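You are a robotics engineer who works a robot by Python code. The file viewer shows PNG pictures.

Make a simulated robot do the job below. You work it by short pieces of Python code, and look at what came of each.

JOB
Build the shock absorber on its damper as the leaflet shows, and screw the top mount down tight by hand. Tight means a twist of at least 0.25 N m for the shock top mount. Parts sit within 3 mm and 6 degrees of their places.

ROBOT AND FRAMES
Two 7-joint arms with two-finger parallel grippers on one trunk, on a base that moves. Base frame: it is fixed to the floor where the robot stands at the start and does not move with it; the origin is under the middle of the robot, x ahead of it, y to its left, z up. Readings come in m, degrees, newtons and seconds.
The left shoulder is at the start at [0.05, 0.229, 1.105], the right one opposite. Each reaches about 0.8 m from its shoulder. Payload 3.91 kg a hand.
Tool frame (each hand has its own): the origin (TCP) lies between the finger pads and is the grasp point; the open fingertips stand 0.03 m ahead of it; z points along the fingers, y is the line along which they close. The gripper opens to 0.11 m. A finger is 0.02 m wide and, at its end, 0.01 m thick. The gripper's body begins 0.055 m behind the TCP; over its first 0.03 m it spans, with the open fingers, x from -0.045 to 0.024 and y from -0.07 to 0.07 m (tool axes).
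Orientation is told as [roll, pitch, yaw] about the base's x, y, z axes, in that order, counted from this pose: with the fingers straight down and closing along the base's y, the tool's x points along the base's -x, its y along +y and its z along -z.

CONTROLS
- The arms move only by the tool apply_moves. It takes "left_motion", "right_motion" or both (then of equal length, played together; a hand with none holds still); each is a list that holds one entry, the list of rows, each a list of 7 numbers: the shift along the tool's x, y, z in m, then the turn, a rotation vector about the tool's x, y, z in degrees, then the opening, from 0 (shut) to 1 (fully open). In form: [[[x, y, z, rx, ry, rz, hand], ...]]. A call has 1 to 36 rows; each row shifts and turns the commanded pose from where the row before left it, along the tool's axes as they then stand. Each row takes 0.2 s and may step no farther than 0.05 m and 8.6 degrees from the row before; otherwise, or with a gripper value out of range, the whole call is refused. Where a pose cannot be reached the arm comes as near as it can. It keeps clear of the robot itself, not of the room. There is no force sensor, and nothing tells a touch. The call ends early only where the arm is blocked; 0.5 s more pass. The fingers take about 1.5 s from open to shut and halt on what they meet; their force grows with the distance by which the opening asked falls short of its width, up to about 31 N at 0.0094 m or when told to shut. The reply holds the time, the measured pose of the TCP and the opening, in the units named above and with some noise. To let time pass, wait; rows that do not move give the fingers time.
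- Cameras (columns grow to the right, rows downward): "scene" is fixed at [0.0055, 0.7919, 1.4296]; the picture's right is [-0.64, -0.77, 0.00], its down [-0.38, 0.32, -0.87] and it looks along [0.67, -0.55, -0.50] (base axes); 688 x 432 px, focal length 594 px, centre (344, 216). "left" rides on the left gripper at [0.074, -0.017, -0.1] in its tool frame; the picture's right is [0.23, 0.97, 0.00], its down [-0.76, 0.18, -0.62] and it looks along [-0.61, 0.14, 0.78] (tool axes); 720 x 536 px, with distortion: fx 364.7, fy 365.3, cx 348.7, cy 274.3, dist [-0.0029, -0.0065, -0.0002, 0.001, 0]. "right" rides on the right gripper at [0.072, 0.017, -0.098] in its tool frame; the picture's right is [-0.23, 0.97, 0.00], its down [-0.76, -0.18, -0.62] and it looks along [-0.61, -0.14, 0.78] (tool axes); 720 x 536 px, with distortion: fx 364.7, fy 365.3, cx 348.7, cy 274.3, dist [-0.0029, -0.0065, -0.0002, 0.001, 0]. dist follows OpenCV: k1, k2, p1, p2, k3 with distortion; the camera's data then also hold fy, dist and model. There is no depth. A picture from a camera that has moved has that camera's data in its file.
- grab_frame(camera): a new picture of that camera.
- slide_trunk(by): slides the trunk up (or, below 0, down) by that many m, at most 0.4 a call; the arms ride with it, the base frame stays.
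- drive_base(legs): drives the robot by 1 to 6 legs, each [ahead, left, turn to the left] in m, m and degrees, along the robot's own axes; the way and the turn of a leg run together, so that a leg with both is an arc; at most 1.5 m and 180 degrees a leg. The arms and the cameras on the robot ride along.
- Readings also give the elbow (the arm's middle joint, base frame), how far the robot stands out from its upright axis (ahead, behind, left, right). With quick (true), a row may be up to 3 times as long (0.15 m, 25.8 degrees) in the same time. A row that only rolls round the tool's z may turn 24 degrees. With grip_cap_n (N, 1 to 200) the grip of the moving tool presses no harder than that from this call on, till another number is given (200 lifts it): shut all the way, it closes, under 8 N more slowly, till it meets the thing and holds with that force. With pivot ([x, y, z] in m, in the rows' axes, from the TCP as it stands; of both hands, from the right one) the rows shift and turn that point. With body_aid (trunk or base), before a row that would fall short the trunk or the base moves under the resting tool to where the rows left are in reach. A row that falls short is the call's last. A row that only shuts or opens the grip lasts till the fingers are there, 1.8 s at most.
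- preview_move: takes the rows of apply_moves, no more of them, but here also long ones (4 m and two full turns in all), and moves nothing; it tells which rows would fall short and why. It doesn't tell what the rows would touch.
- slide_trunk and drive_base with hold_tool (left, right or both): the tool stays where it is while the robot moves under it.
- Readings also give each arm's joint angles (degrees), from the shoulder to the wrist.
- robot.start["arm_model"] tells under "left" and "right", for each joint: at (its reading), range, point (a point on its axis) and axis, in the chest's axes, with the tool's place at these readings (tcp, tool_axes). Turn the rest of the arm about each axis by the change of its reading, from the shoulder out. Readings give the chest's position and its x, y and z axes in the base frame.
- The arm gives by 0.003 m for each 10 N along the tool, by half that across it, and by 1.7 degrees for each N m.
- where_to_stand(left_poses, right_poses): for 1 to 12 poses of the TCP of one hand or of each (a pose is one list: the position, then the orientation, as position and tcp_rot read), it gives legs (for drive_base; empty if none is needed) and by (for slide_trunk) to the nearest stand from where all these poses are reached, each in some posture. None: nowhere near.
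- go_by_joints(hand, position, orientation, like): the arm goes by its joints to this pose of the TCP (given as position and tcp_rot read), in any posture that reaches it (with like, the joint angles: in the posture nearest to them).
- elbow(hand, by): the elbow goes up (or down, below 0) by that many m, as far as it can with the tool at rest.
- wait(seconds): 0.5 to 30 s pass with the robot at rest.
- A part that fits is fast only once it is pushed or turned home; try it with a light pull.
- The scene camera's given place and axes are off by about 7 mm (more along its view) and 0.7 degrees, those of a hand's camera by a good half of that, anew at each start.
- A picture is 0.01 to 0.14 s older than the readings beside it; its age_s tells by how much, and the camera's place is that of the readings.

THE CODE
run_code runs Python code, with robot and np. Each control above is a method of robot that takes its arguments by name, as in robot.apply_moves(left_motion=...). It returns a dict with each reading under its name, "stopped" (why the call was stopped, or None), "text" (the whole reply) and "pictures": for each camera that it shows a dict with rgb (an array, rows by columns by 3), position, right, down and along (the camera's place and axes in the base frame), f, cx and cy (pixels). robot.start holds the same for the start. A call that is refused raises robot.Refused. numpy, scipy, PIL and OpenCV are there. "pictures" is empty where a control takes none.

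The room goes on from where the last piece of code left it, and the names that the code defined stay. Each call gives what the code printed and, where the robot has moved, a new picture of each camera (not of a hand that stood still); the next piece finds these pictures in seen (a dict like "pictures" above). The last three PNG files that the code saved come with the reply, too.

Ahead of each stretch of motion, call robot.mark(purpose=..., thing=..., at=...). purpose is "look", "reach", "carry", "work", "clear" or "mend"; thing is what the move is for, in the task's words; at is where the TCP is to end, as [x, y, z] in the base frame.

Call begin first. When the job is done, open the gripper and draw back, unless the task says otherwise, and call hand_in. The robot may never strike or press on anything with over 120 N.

Request:
begin()

```text
The code runs in /workdir/runs/start0.
time_s: 0.0
left_position: [0.457, 0.381, 1.1708]
left_tcp_rot: [0.1, 0.0, 0.0]
left_width: 0.1102
left_joint angles: [-27.1, 135.1, 36.7, 76.5, 128.2, -99.1, 14.5]
left_elbow: [0.1683, 0.4382, 1.3021]
right_position: [0.3518, -0.0293, 1.1911]
right_tcp_rot: [0.0, 0.0, -0.1]
right_width: 0.11
right_joint angles: [116.1, 15.7, -68.8, 91.3, -61.4, 115.2, -93.0]
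right_elbow: [0.3195, -0.2977, 1.2462]
trunk travel left (down, up): [-0.325, 0.178]
robot x, y, heading: [-0.0024, -0.0032, -0.2]
stands out: [0.502, 0.295, 0.511, 0.36]
chest position: [0.0006, -0.0001, 1.1052]
chest axes: [[1.0, 0.0, 0.0], [0.0, 1.0, 0.0], [0.0, 0.0, 1.0]]
at 0 s; pictures: scene, right, left
```

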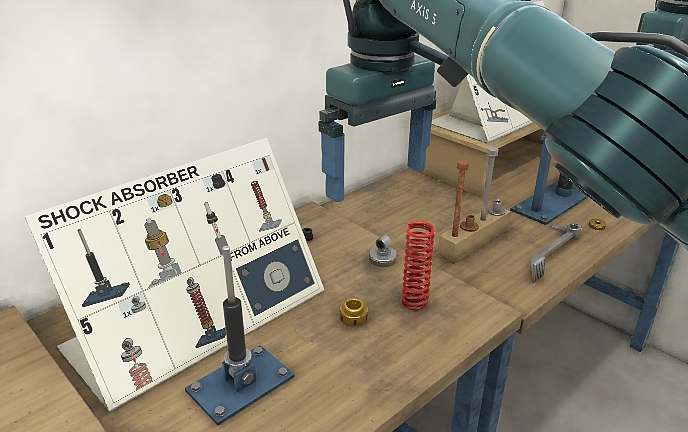

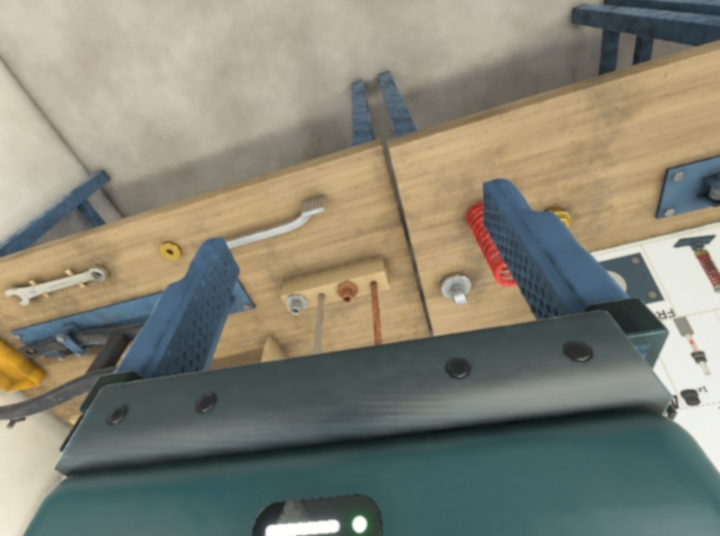

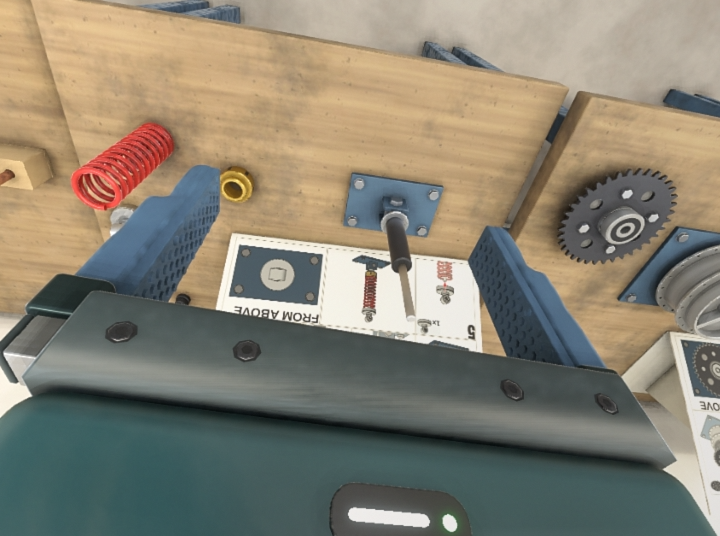

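```python
from PIL import Image
import cv2
print(robot.start.keys())
P=robot.start['pictures']
for k,v in P.items():
    print(k,{a:(b if a!='rgb' else b.shape) for a,b in v.items()})
def crop(img,box,s,name):
    im=Image.fromarray(img).crop(box); im=im.resize((int(im.width*s),int(im.height*s)),Image.BICUBIC); im.save(name)
crop(P['scene']['rgb'],(20,130,340,432),4,'a.png')
crop(P['scene']['rgb'],(280,150,520,350),5,'b.png')
crop(P['left']['rgb'],(160,140,500,360),4,'c.png')
print(robot.start['arm_model'])
```

```text
dict_keys(['stopped', 'text', 'time_s', 'left_position', 'left_tcp_rot', 'left_width', 'left_joint angles', 'left_elbow', 'right_position', 'right_tcp_rot', 'right_width', 'right_joint angles', 'right_elbow', 'trunk travel left (down, up)', 'robot x, y, heading', 'stands out', 'chest position', 'chest axes', 'pictures', 'arm_model'])
scene {'position': array([0.0055, 0.7919, 1.4296]), 'right': array([-0.6384, -0.7697,  0.    ]), 'down': array([-0.383 ,  0.3177, -0.8674]), 'along': array([ 0.6676, -0.5537, -0.4976]), 'f': 593.5, 'cx': 344.0, 'cy': 216.0, 'age_s': 0.044, 'rgb': (432, 688, 3)}
right {'position': array([ 0.2782, -0.0126,  1.2903]), 'right': array([0.2272, 0.9738, 0.0014]), 'down': array([ 0.762 , -0.1786,  0.6225]), 'along': array([ 0.6064, -0.1403, -0.7826]), 'f': 364.7, 'cx': 348.7, 'cy': 274.3, 'fy': 365.3, 'dist': array([-0.0029, -0.0065, -0.0002,  0.001 ,  0.    ]), 'model': 'radial', 'age_s': 0.052, 'rgb': (536, 720, 3)}
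left {'position': array([0.384 , 0.3639, 1.2703]), 'right': array([-0.2278,  0.9737,  0.001 ]), 'down': array([0.7612, 0.1774, 0.6237]), 'along': array([ 0.6072,  0.1429, -0.7816]), 'f': 364.7, 'cx': 348.7, 'cy': 274.3, 'fy': 365.3, 'dist': array([-0.0029, -0.0065, -0.0002,  0.001 ,  0.    ]), 'model': 'radial', 'age_s': 0.05, 'rgb': (536, 720, 3)}
{'left': {'at': [-27.1, 135.06, 36.75, 76.5, 128.18, -99.1, 14.52], 'range': [[-66.0, 170.0], [-23.0, 147.0], [-147.0, 147.0], [2.0, 144.0], [-164.0, 164.0], [-115.0, 115.0], [-172.0, 172.0]], 'point': [[0.05, 0.1646, 0.0], [0.05, 0.229, 0.0], [0.08, 0.2947, 0.0586], [0.1681, 0.4395, 0.1956], [0.2619, 0.4315, 0.2229], [0.4569, 0.3812, 0.2552], [0.4569, 0.3811, 0.2002]], 'axis': [[0.0, -1.0, 0.0], [0.8902, 0.0, -0.4555], [-0.3224, -0.7064, -0.6301], [0.2748, 0.5672, -0.7764], [-0.9561, 0.2469, -0.158], [-0.2501, -0.9682, 0.0004], [0.0002, 0.0003, 1.0]], 'slides': [False, False, False, False, False, False, False], 'tcp': [0.4569, 0.3811, 0.0652], 'tool_axes': [[-1.0, -0.0007, 0.0002], [-0.0007, 1.0, -0.0003], [-0.0002, -0.0003, -1.0]]}, 'right': {'at': [116.09, 15.73, -68.82, 91.29, -61.42, 115.16, -93.04], 'range': [[-66.0, 170.0], [-23.0, 147.0], [-147.0, 147.0], [2.0, 144.0], [-164.0, 164.0], [-115.0, 115.0], [-172.0, 172.0]], 'point': [[0.05, -0.1646, 0.0], [0.05, -0.229, 0.0], [0.1304, -0.2542, 0.0394], [0.3194, -0.2951, 0.1399], [0.3413, -0.2134, 0.1895], [0.3513, -0.0291, 0.2764], [0.3513, -0.029, 0.2214]], 'axis': [[0.0, -1.0, 0.0], [0.4398, 0.0, -0.8981], [0.8645, -0.2711, 0.4233], [-0.498, -0.3477, 0.7944], [0.0487, 0.9034, 0.426], [-0.9985, 0.0539, -0.0002], [0.0002, 0.0008, -1.0]], 'slides': [False, False, False, False, False, False, False], 'tcp': [0.3513, -0.0289, 0.0864], 'tool_axes': [[-1.0, 0.001, -0.0002], [0.001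, 1.0, 0.0008], [0.0002, 0.0008, -1.0]]}}
at 0 s; pictures: a.png, b.png, c.png
```

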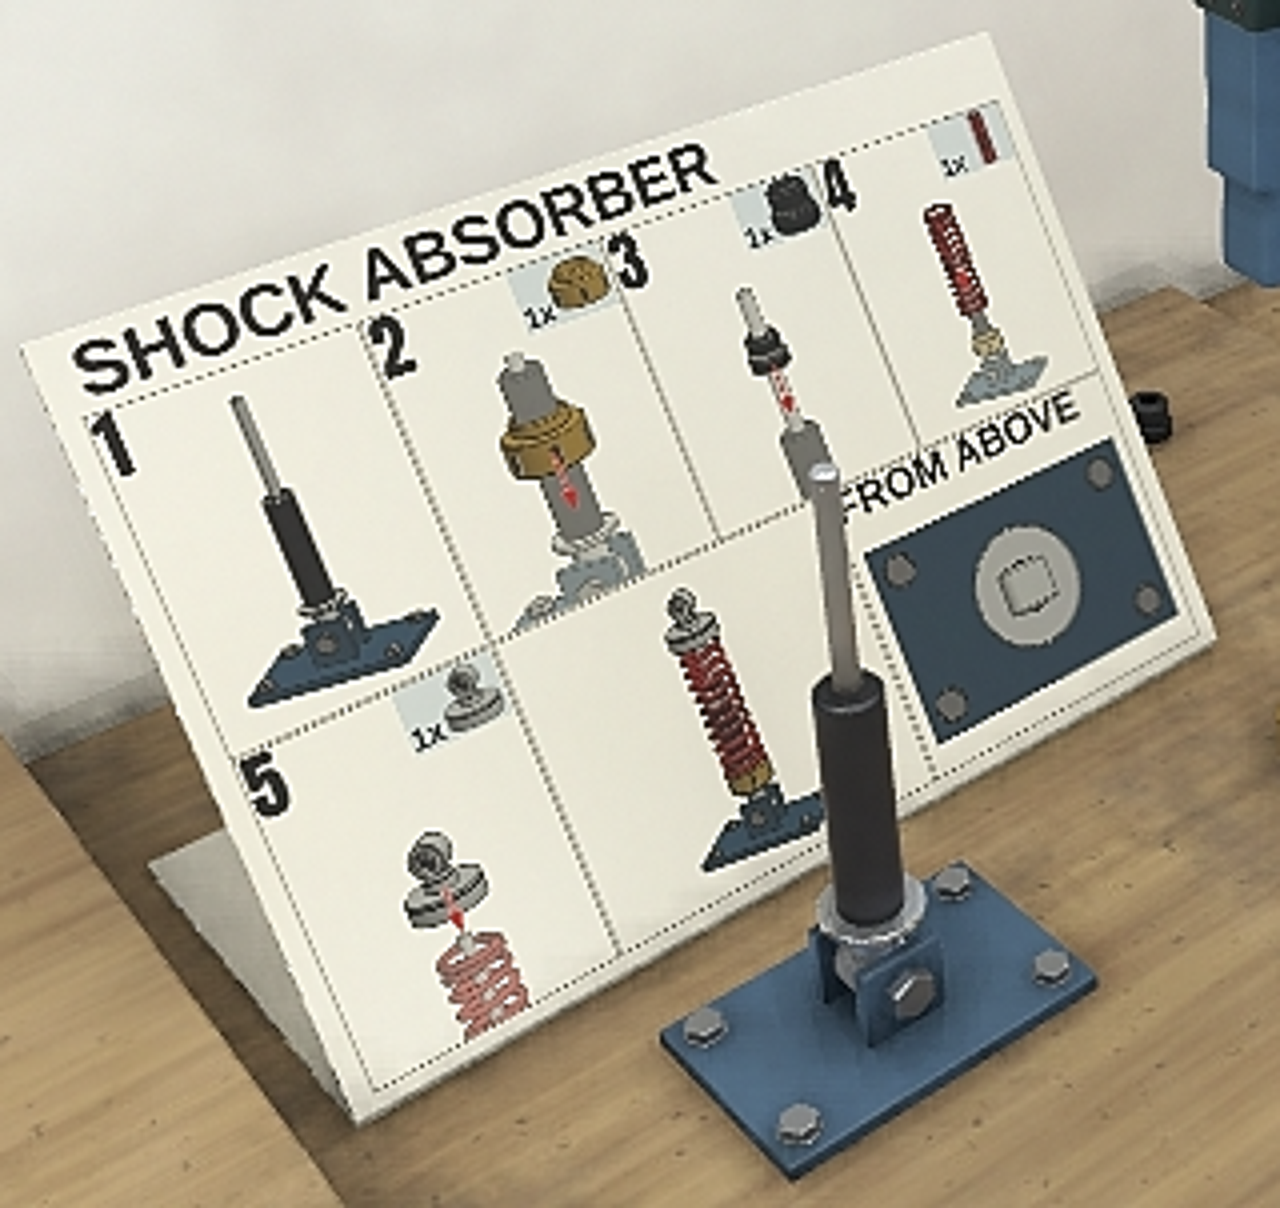

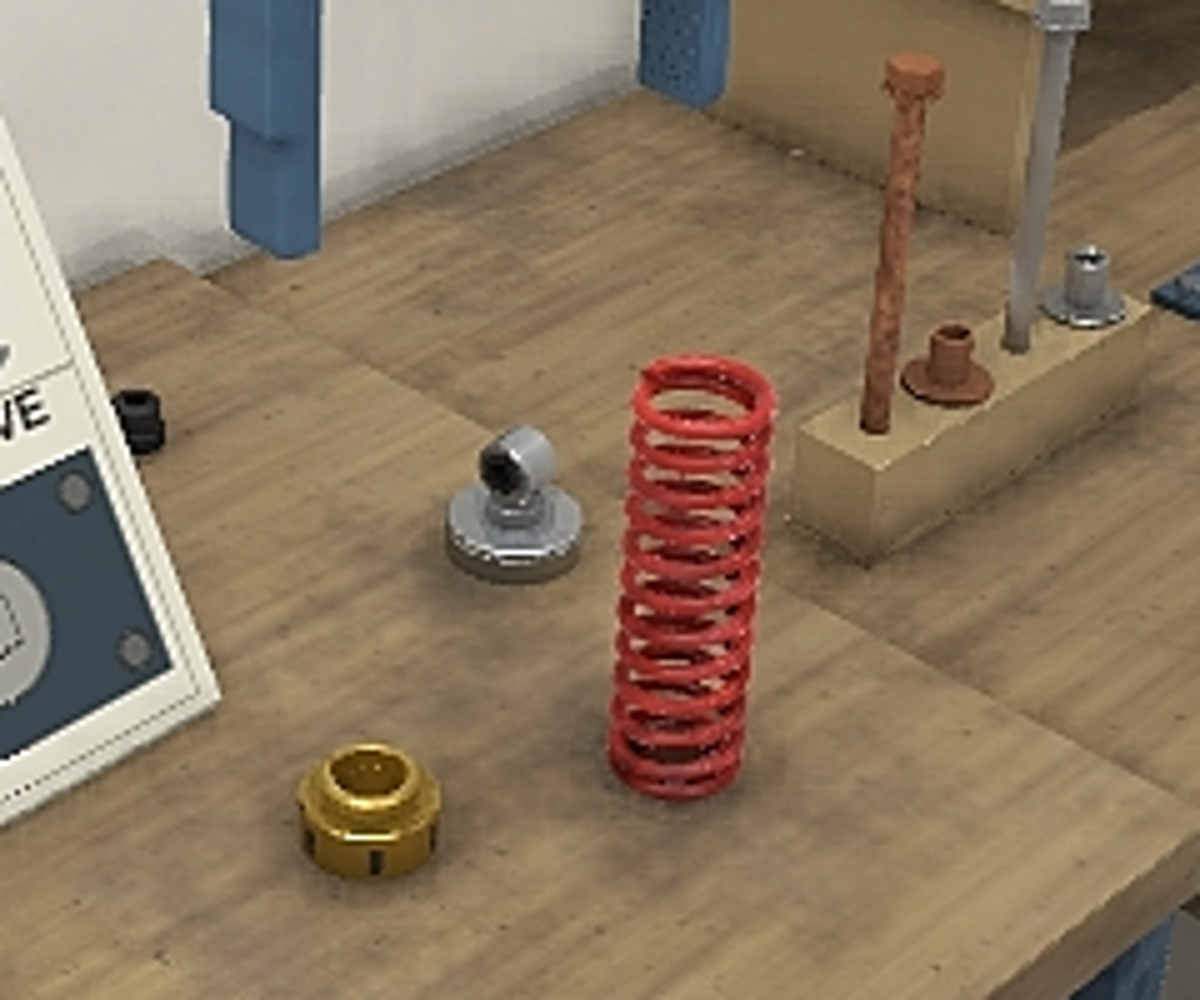

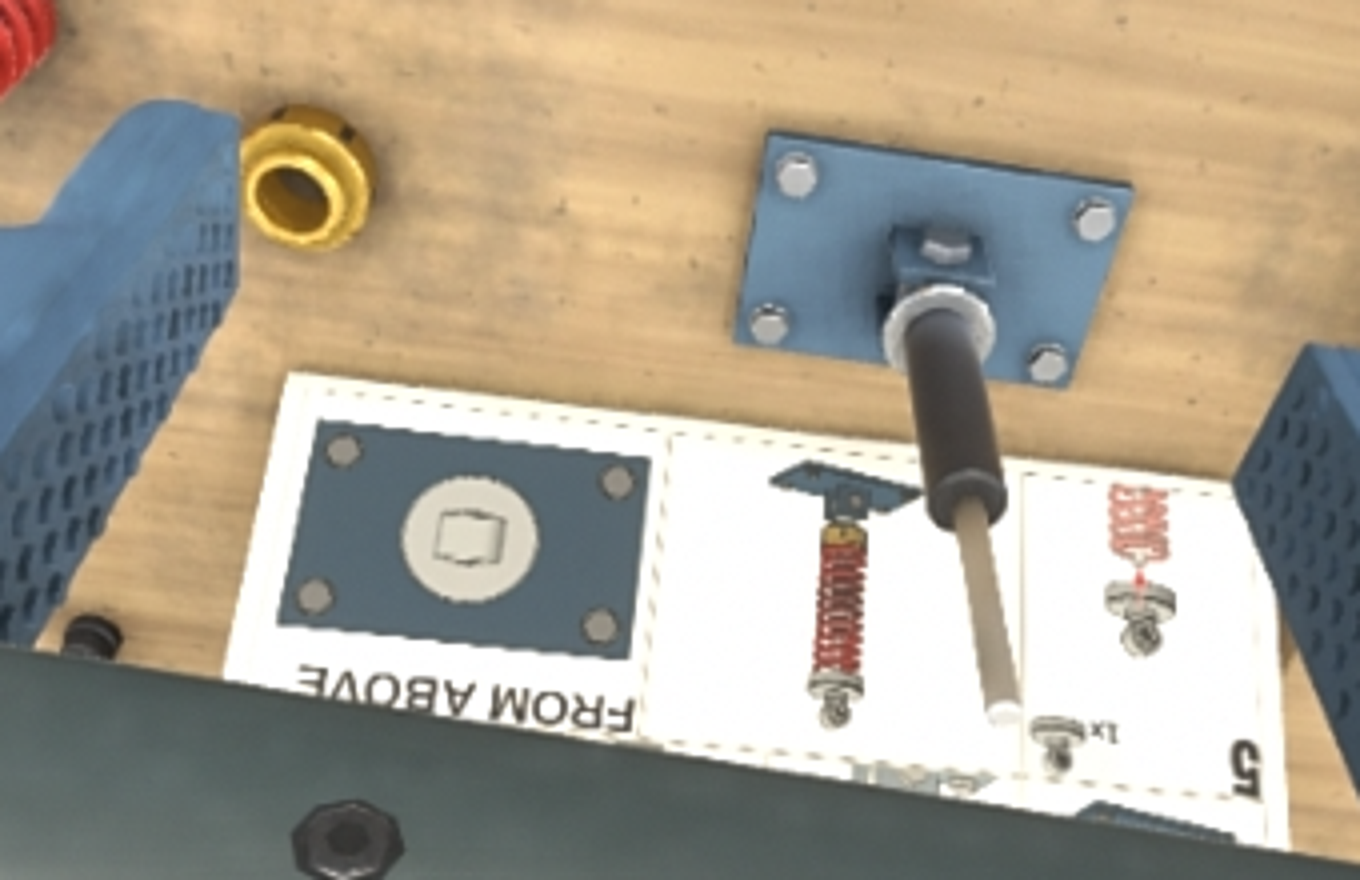

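```python
def grab(cam,n=1):
    acc=None
    for i in range(n):
        r=robot.grab_frame(camera=cam); p=r['pictures'][cam]
        acc=p['rgb'].astype(float) if acc is None else acc+p['rgb']
    p=dict(p); p['rgb']=(acc/n).round().astype(np.uint8); return p
S0=grab('scene',8); L0=grab('left',6); R0=grab('right',6)
print({k:v for k,v in L0.items() if k!='rgb'})
crop(S0['rgb'],(100,150,300,300),7,'a.png')
crop(S0['rgb'],(60,250,320,430),5,'b.png')
crop(R0['rgb'],(400,150,720,430),4,'c.png')
```

```text
{'position': array([0.384 , 0.3639, 1.2703]), 'right': array([-0.2278,  0.9737,  0.001 ]), 'down': array([0.7612, 0.1774, 0.6237]), 'along': array([ 0.6072,  0.1429, -0.7816]), 'f': 364.7, 'cx': 348.7, 'cy': 274.3, 'fy': 365.3, 'dist': array([-0.0029, -0.0065, -0.0002,  0.001 ,  0.    ]), 'model': 'radial', 'age_s': 0.05}
at 0 s; pictures: a.png, b.png, c.png
```

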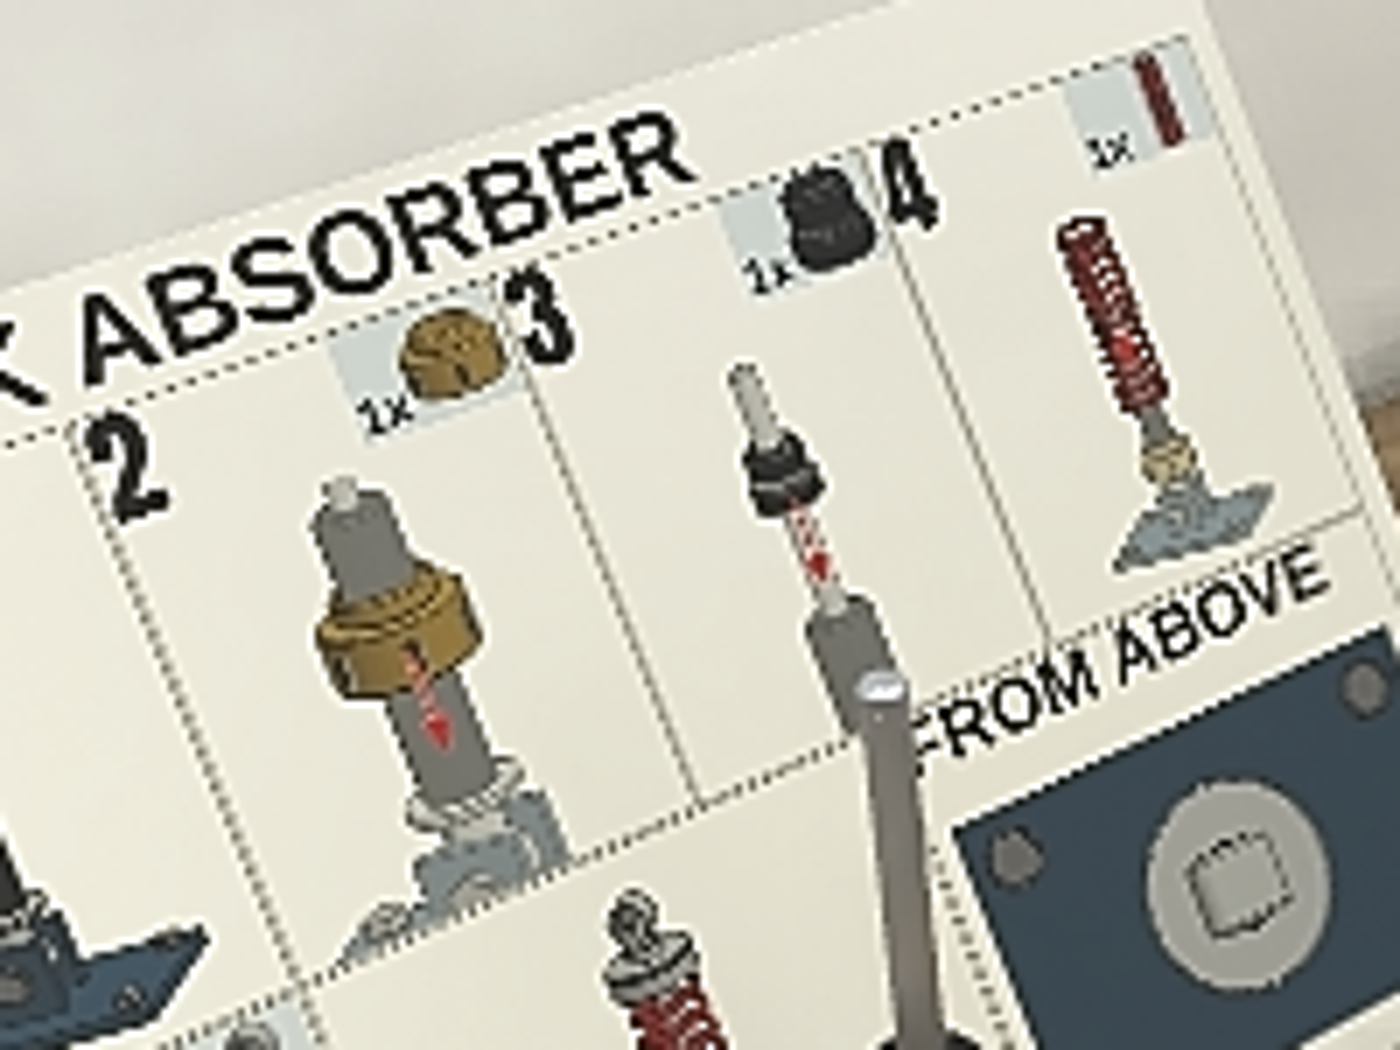

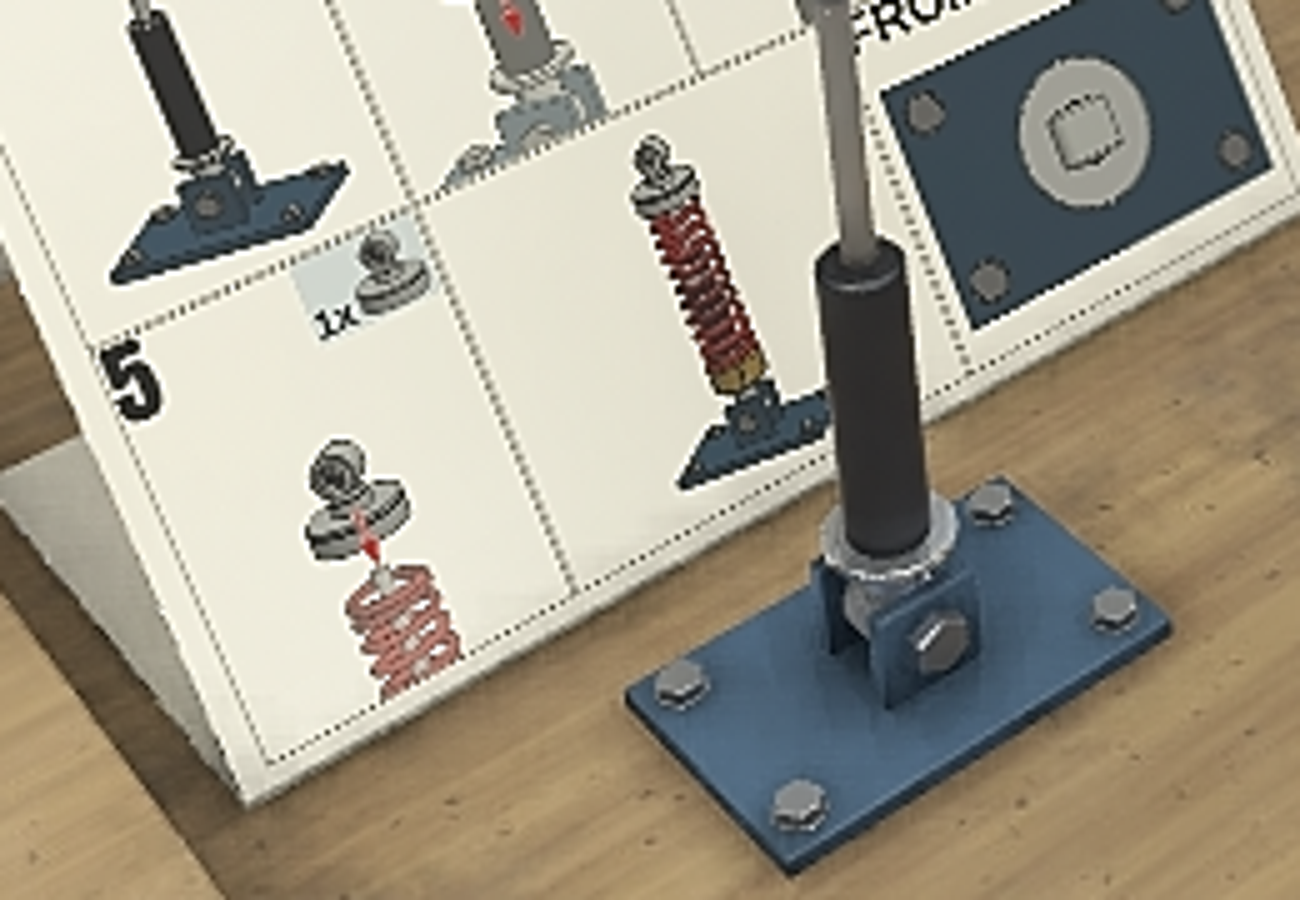

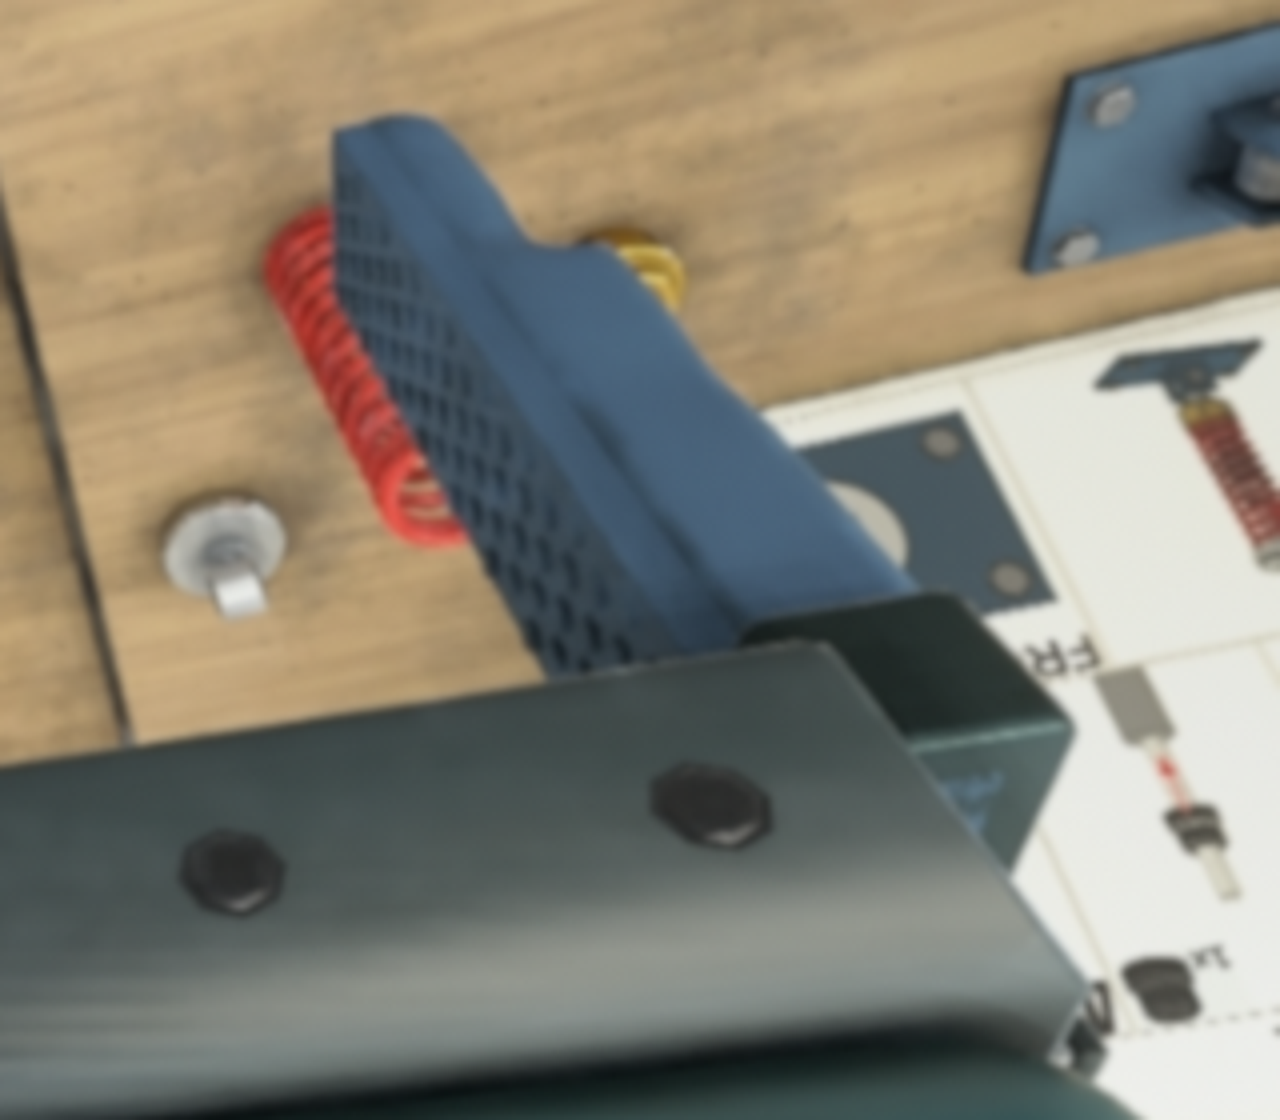

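```python
def ray(p,uv):
    u,v=uv
    fy=p.get('fy',p['f'])
    if 'dist' in p:
        K=np.array([[p['f'],0,p['cx']],[0,fy,p['cy']],[0,0,1.]])
        x,y=cv2.undistortPoints(np.array([[[u,v]]],float),K,np.array(p['dist'],float))[0,0]
    else: x,y=(u-p['cx'])/p['f'],(v-p['cy'])/fy
    d=x*np.array(p['right'])+y*np.array(p['down'])+np.array(p['along'])
    return np.array(p['position'],float),d/np.linalg.norm(d)
def proj(p,X):
    X=np.atleast_2d(np.array(X,float))-p['position']
    c=np.stack([X@p['right'],X@p['down'],X@p['along']],1)
    fy=p.get('fy',p['f'])
    K=np.array([[p['f'],0,p['cx']],[0,fy,p['cy']],[0,0,1.]])
    uv,_=cv2.projectPoints(c,np.zeros(3),np.zeros(3),K,np.array(p.get('dist',np.zeros(5)),float))
    return uv[:,0,:]
def tri(obs):
    A=np.zeros((3,3));b=np.zeros(3);rs=[]
    for p,uv in obs:
        o,d=ray(p,uv);M=np.eye(3)-np.outer(d,d);A+=M;b+=M@o;rs.append((o,M))
    X=np.linalg.solve(A,b)
    return X,[round(float(np.linalg.norm(M@(X-o)))*1000,1) for o,M in rs]
def onz(p,uv,z):
    o,d=ray(p,uv);return o+d*(z-o[2])/d[2]
np.set_printoptions(precision=4,suppress=True)
F={'b_near_r':[(S0,(282.8,371.4)),(L0,(359,183.75)),(R0,(678.2,176))],
'b_near_l':[(S0,(220,410.4)),(L0,(433.75,194.75))],
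'b_far_r':[(S0,(258.2,350.6)),(L0,(352.25,221)),(R0,(669.2,211.8))],
'b_far_l':[(S0,(196.6,386.4)),(L0,(421.75,230.75))],
'tip':[(S0,(225.8,248.2)),(L0,(411,318))],
'bodytop':[(S0,(232.2,302.6)),(L0,(401.7,264.5))],
'collar':[(S0,(354,304.4)),(L0,(233,189))],
'springtop':[(S0,(421,229)),(L0,(96.5,187.5))],
'mount':[(S0,(382.6,254)),(R0,(456,287.5))],
'bump':[(S0,(307.4,230)),(L0,(183,301))],
}
for k,o in F.items(): print(k,*tri(o))
crop(L0['rgb'],(50,110,270,320),6,'a.png')
crop(S0['rgb'],(290,210,450,340),8,'b.png')
```

```text
b_near_r [0.6084 0.4291 0.7562] [11.7, 4.5, 9.2]
b_near_l [0.595  0.5451 0.7566] [6.8, 6.8]
b_far_r [0.6724 0.4336 0.7572] [11.6, 4.9, 9.2]
b_far_l [0.6587 0.5492 0.7579] [7.0, 7.0]
tip [0.629  0.487  0.9985] [6.5, 6.5]
bodytop [0.6294 0.4878 0.9057] [6.7, 6.7]
collar [0.6465 0.2475 0.7695] [8.7, 8.7]
springtop [0.6119 0.1258 0.8939] [9.5, 9.5]
mount [0.7479 0.0815 0.7633] [12.1, 12.1]
bump [0.8752 0.1758 0.7908] [6.1, 6.1]
at 0 s; pictures: a.png, b.png
```

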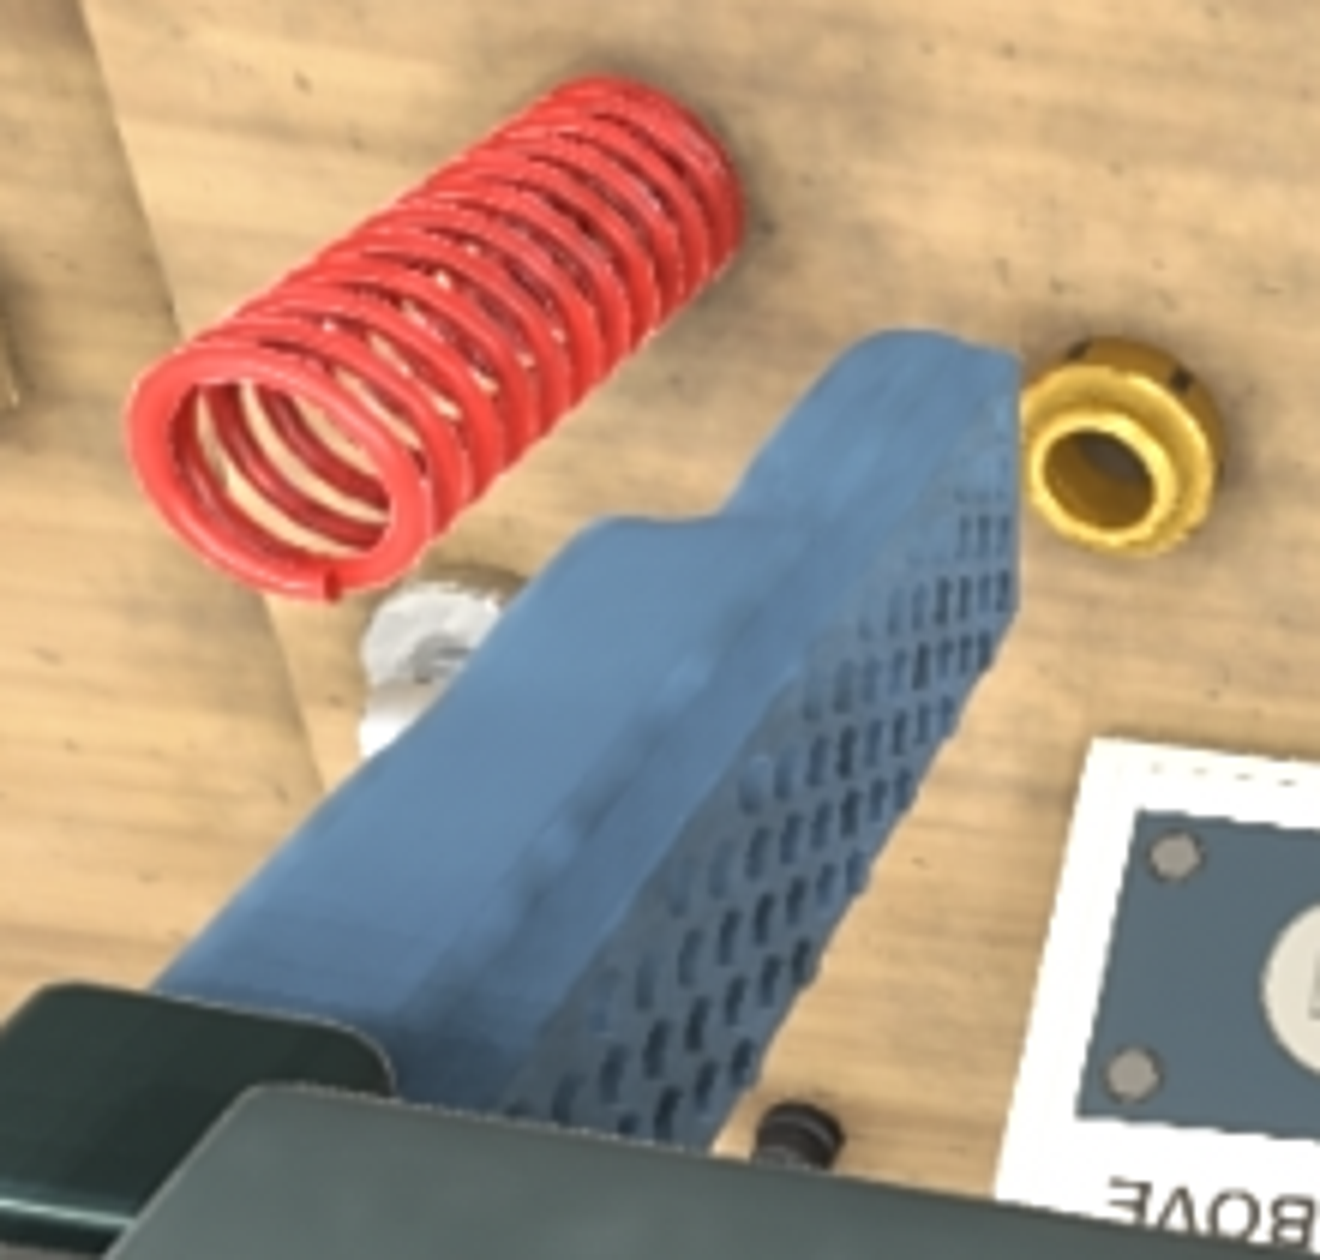

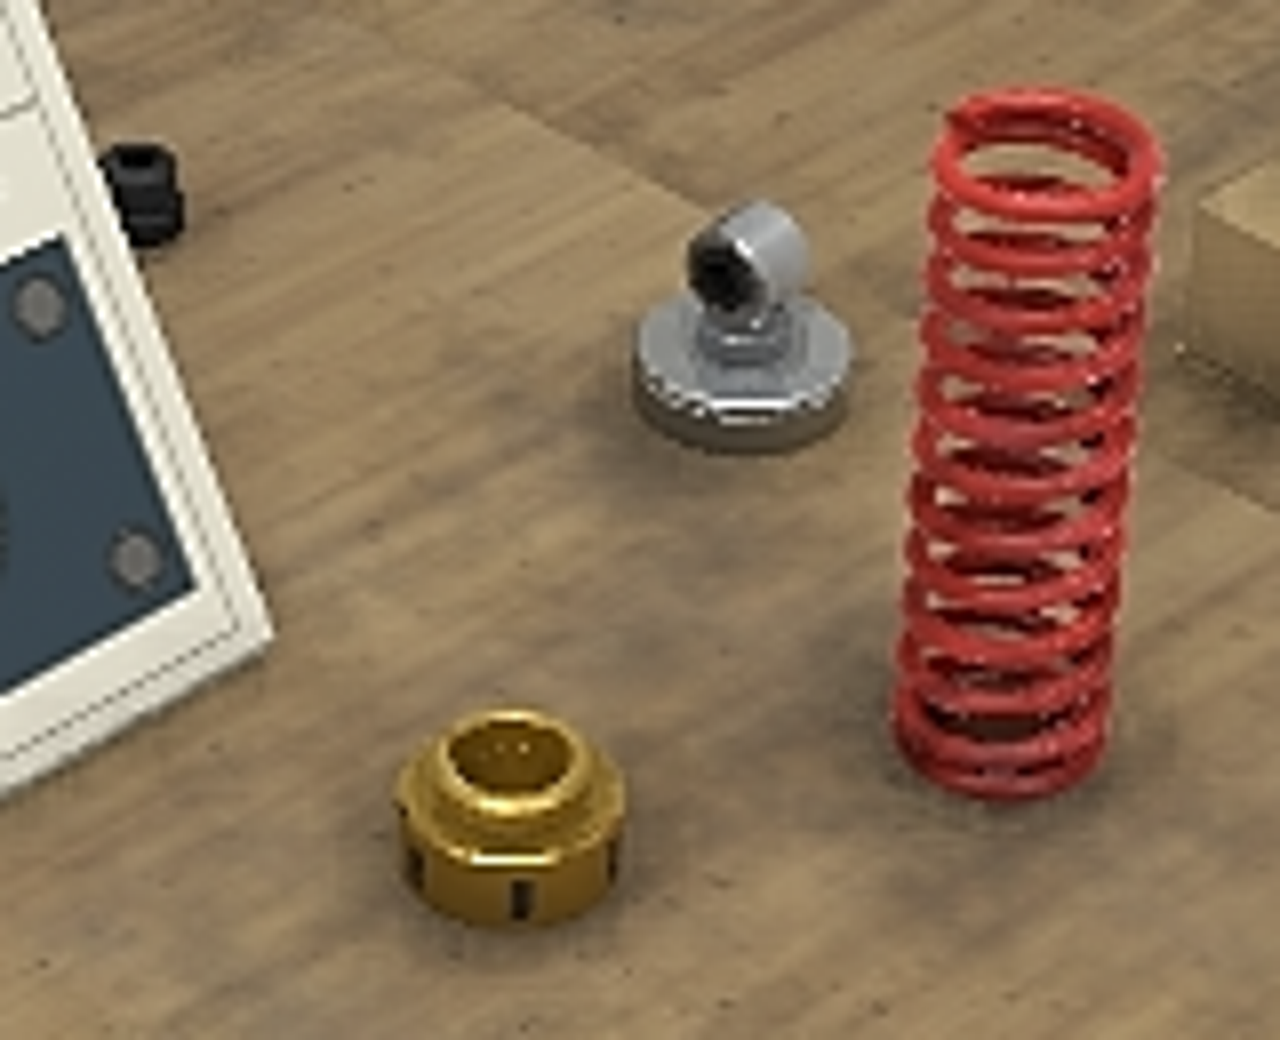

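```python
from PIL import ImageDraw
def gcrop(p,box,s,name,step=10,pts=None,gain=1.0):
    img=p['rgb'] if isinstance(p,dict) else p
    if gain!=1: img=(255*(img/255.)**(1/gain)).astype(np.uint8)
    im=Image.fromarray(img).crop(box); im=im.resize((int(im.width*s),int(im.height*s)),Image.BICUBIC)
    d=ImageDraw.Draw(im)
    if step:
        for x in range((box[0]//step+1)*step,box[2],step):
            d.line([((x-box[0])*s,0),((x-box[0])*s,8)],fill=(255,0,255)); d.text(((x-box[0])*s+2,8),str(x),fill=(255,0,255))
        for y in range((box[1]//step+1)*step,box[3],step):
            d.line([(0,(y-box[1])*s),(8,(y-box[1])*s)],fill=(255,0,255)); d.text((10,(y-box[1])*s-4),str(y),fill=(255,0,255))
    if pts is not None:
        for u,v in pts:
            x,y=(u-box[0])*s,(v-box[1])*s
            d.ellipse([x-1.5,y-1.5,x+1.5,y+1.5],fill=(0,255,0))
    im.save(name)
gcrop(S0,(300,0,560,230),5,'a.png',20)
gcrop(L0,(0,0,720,536),2,'b.png',40)
gcrop(R0,(0,0,720,536),2,'c.png',40)
```

```text
at 0 s; pictures: a.png, b.png, c.png
```

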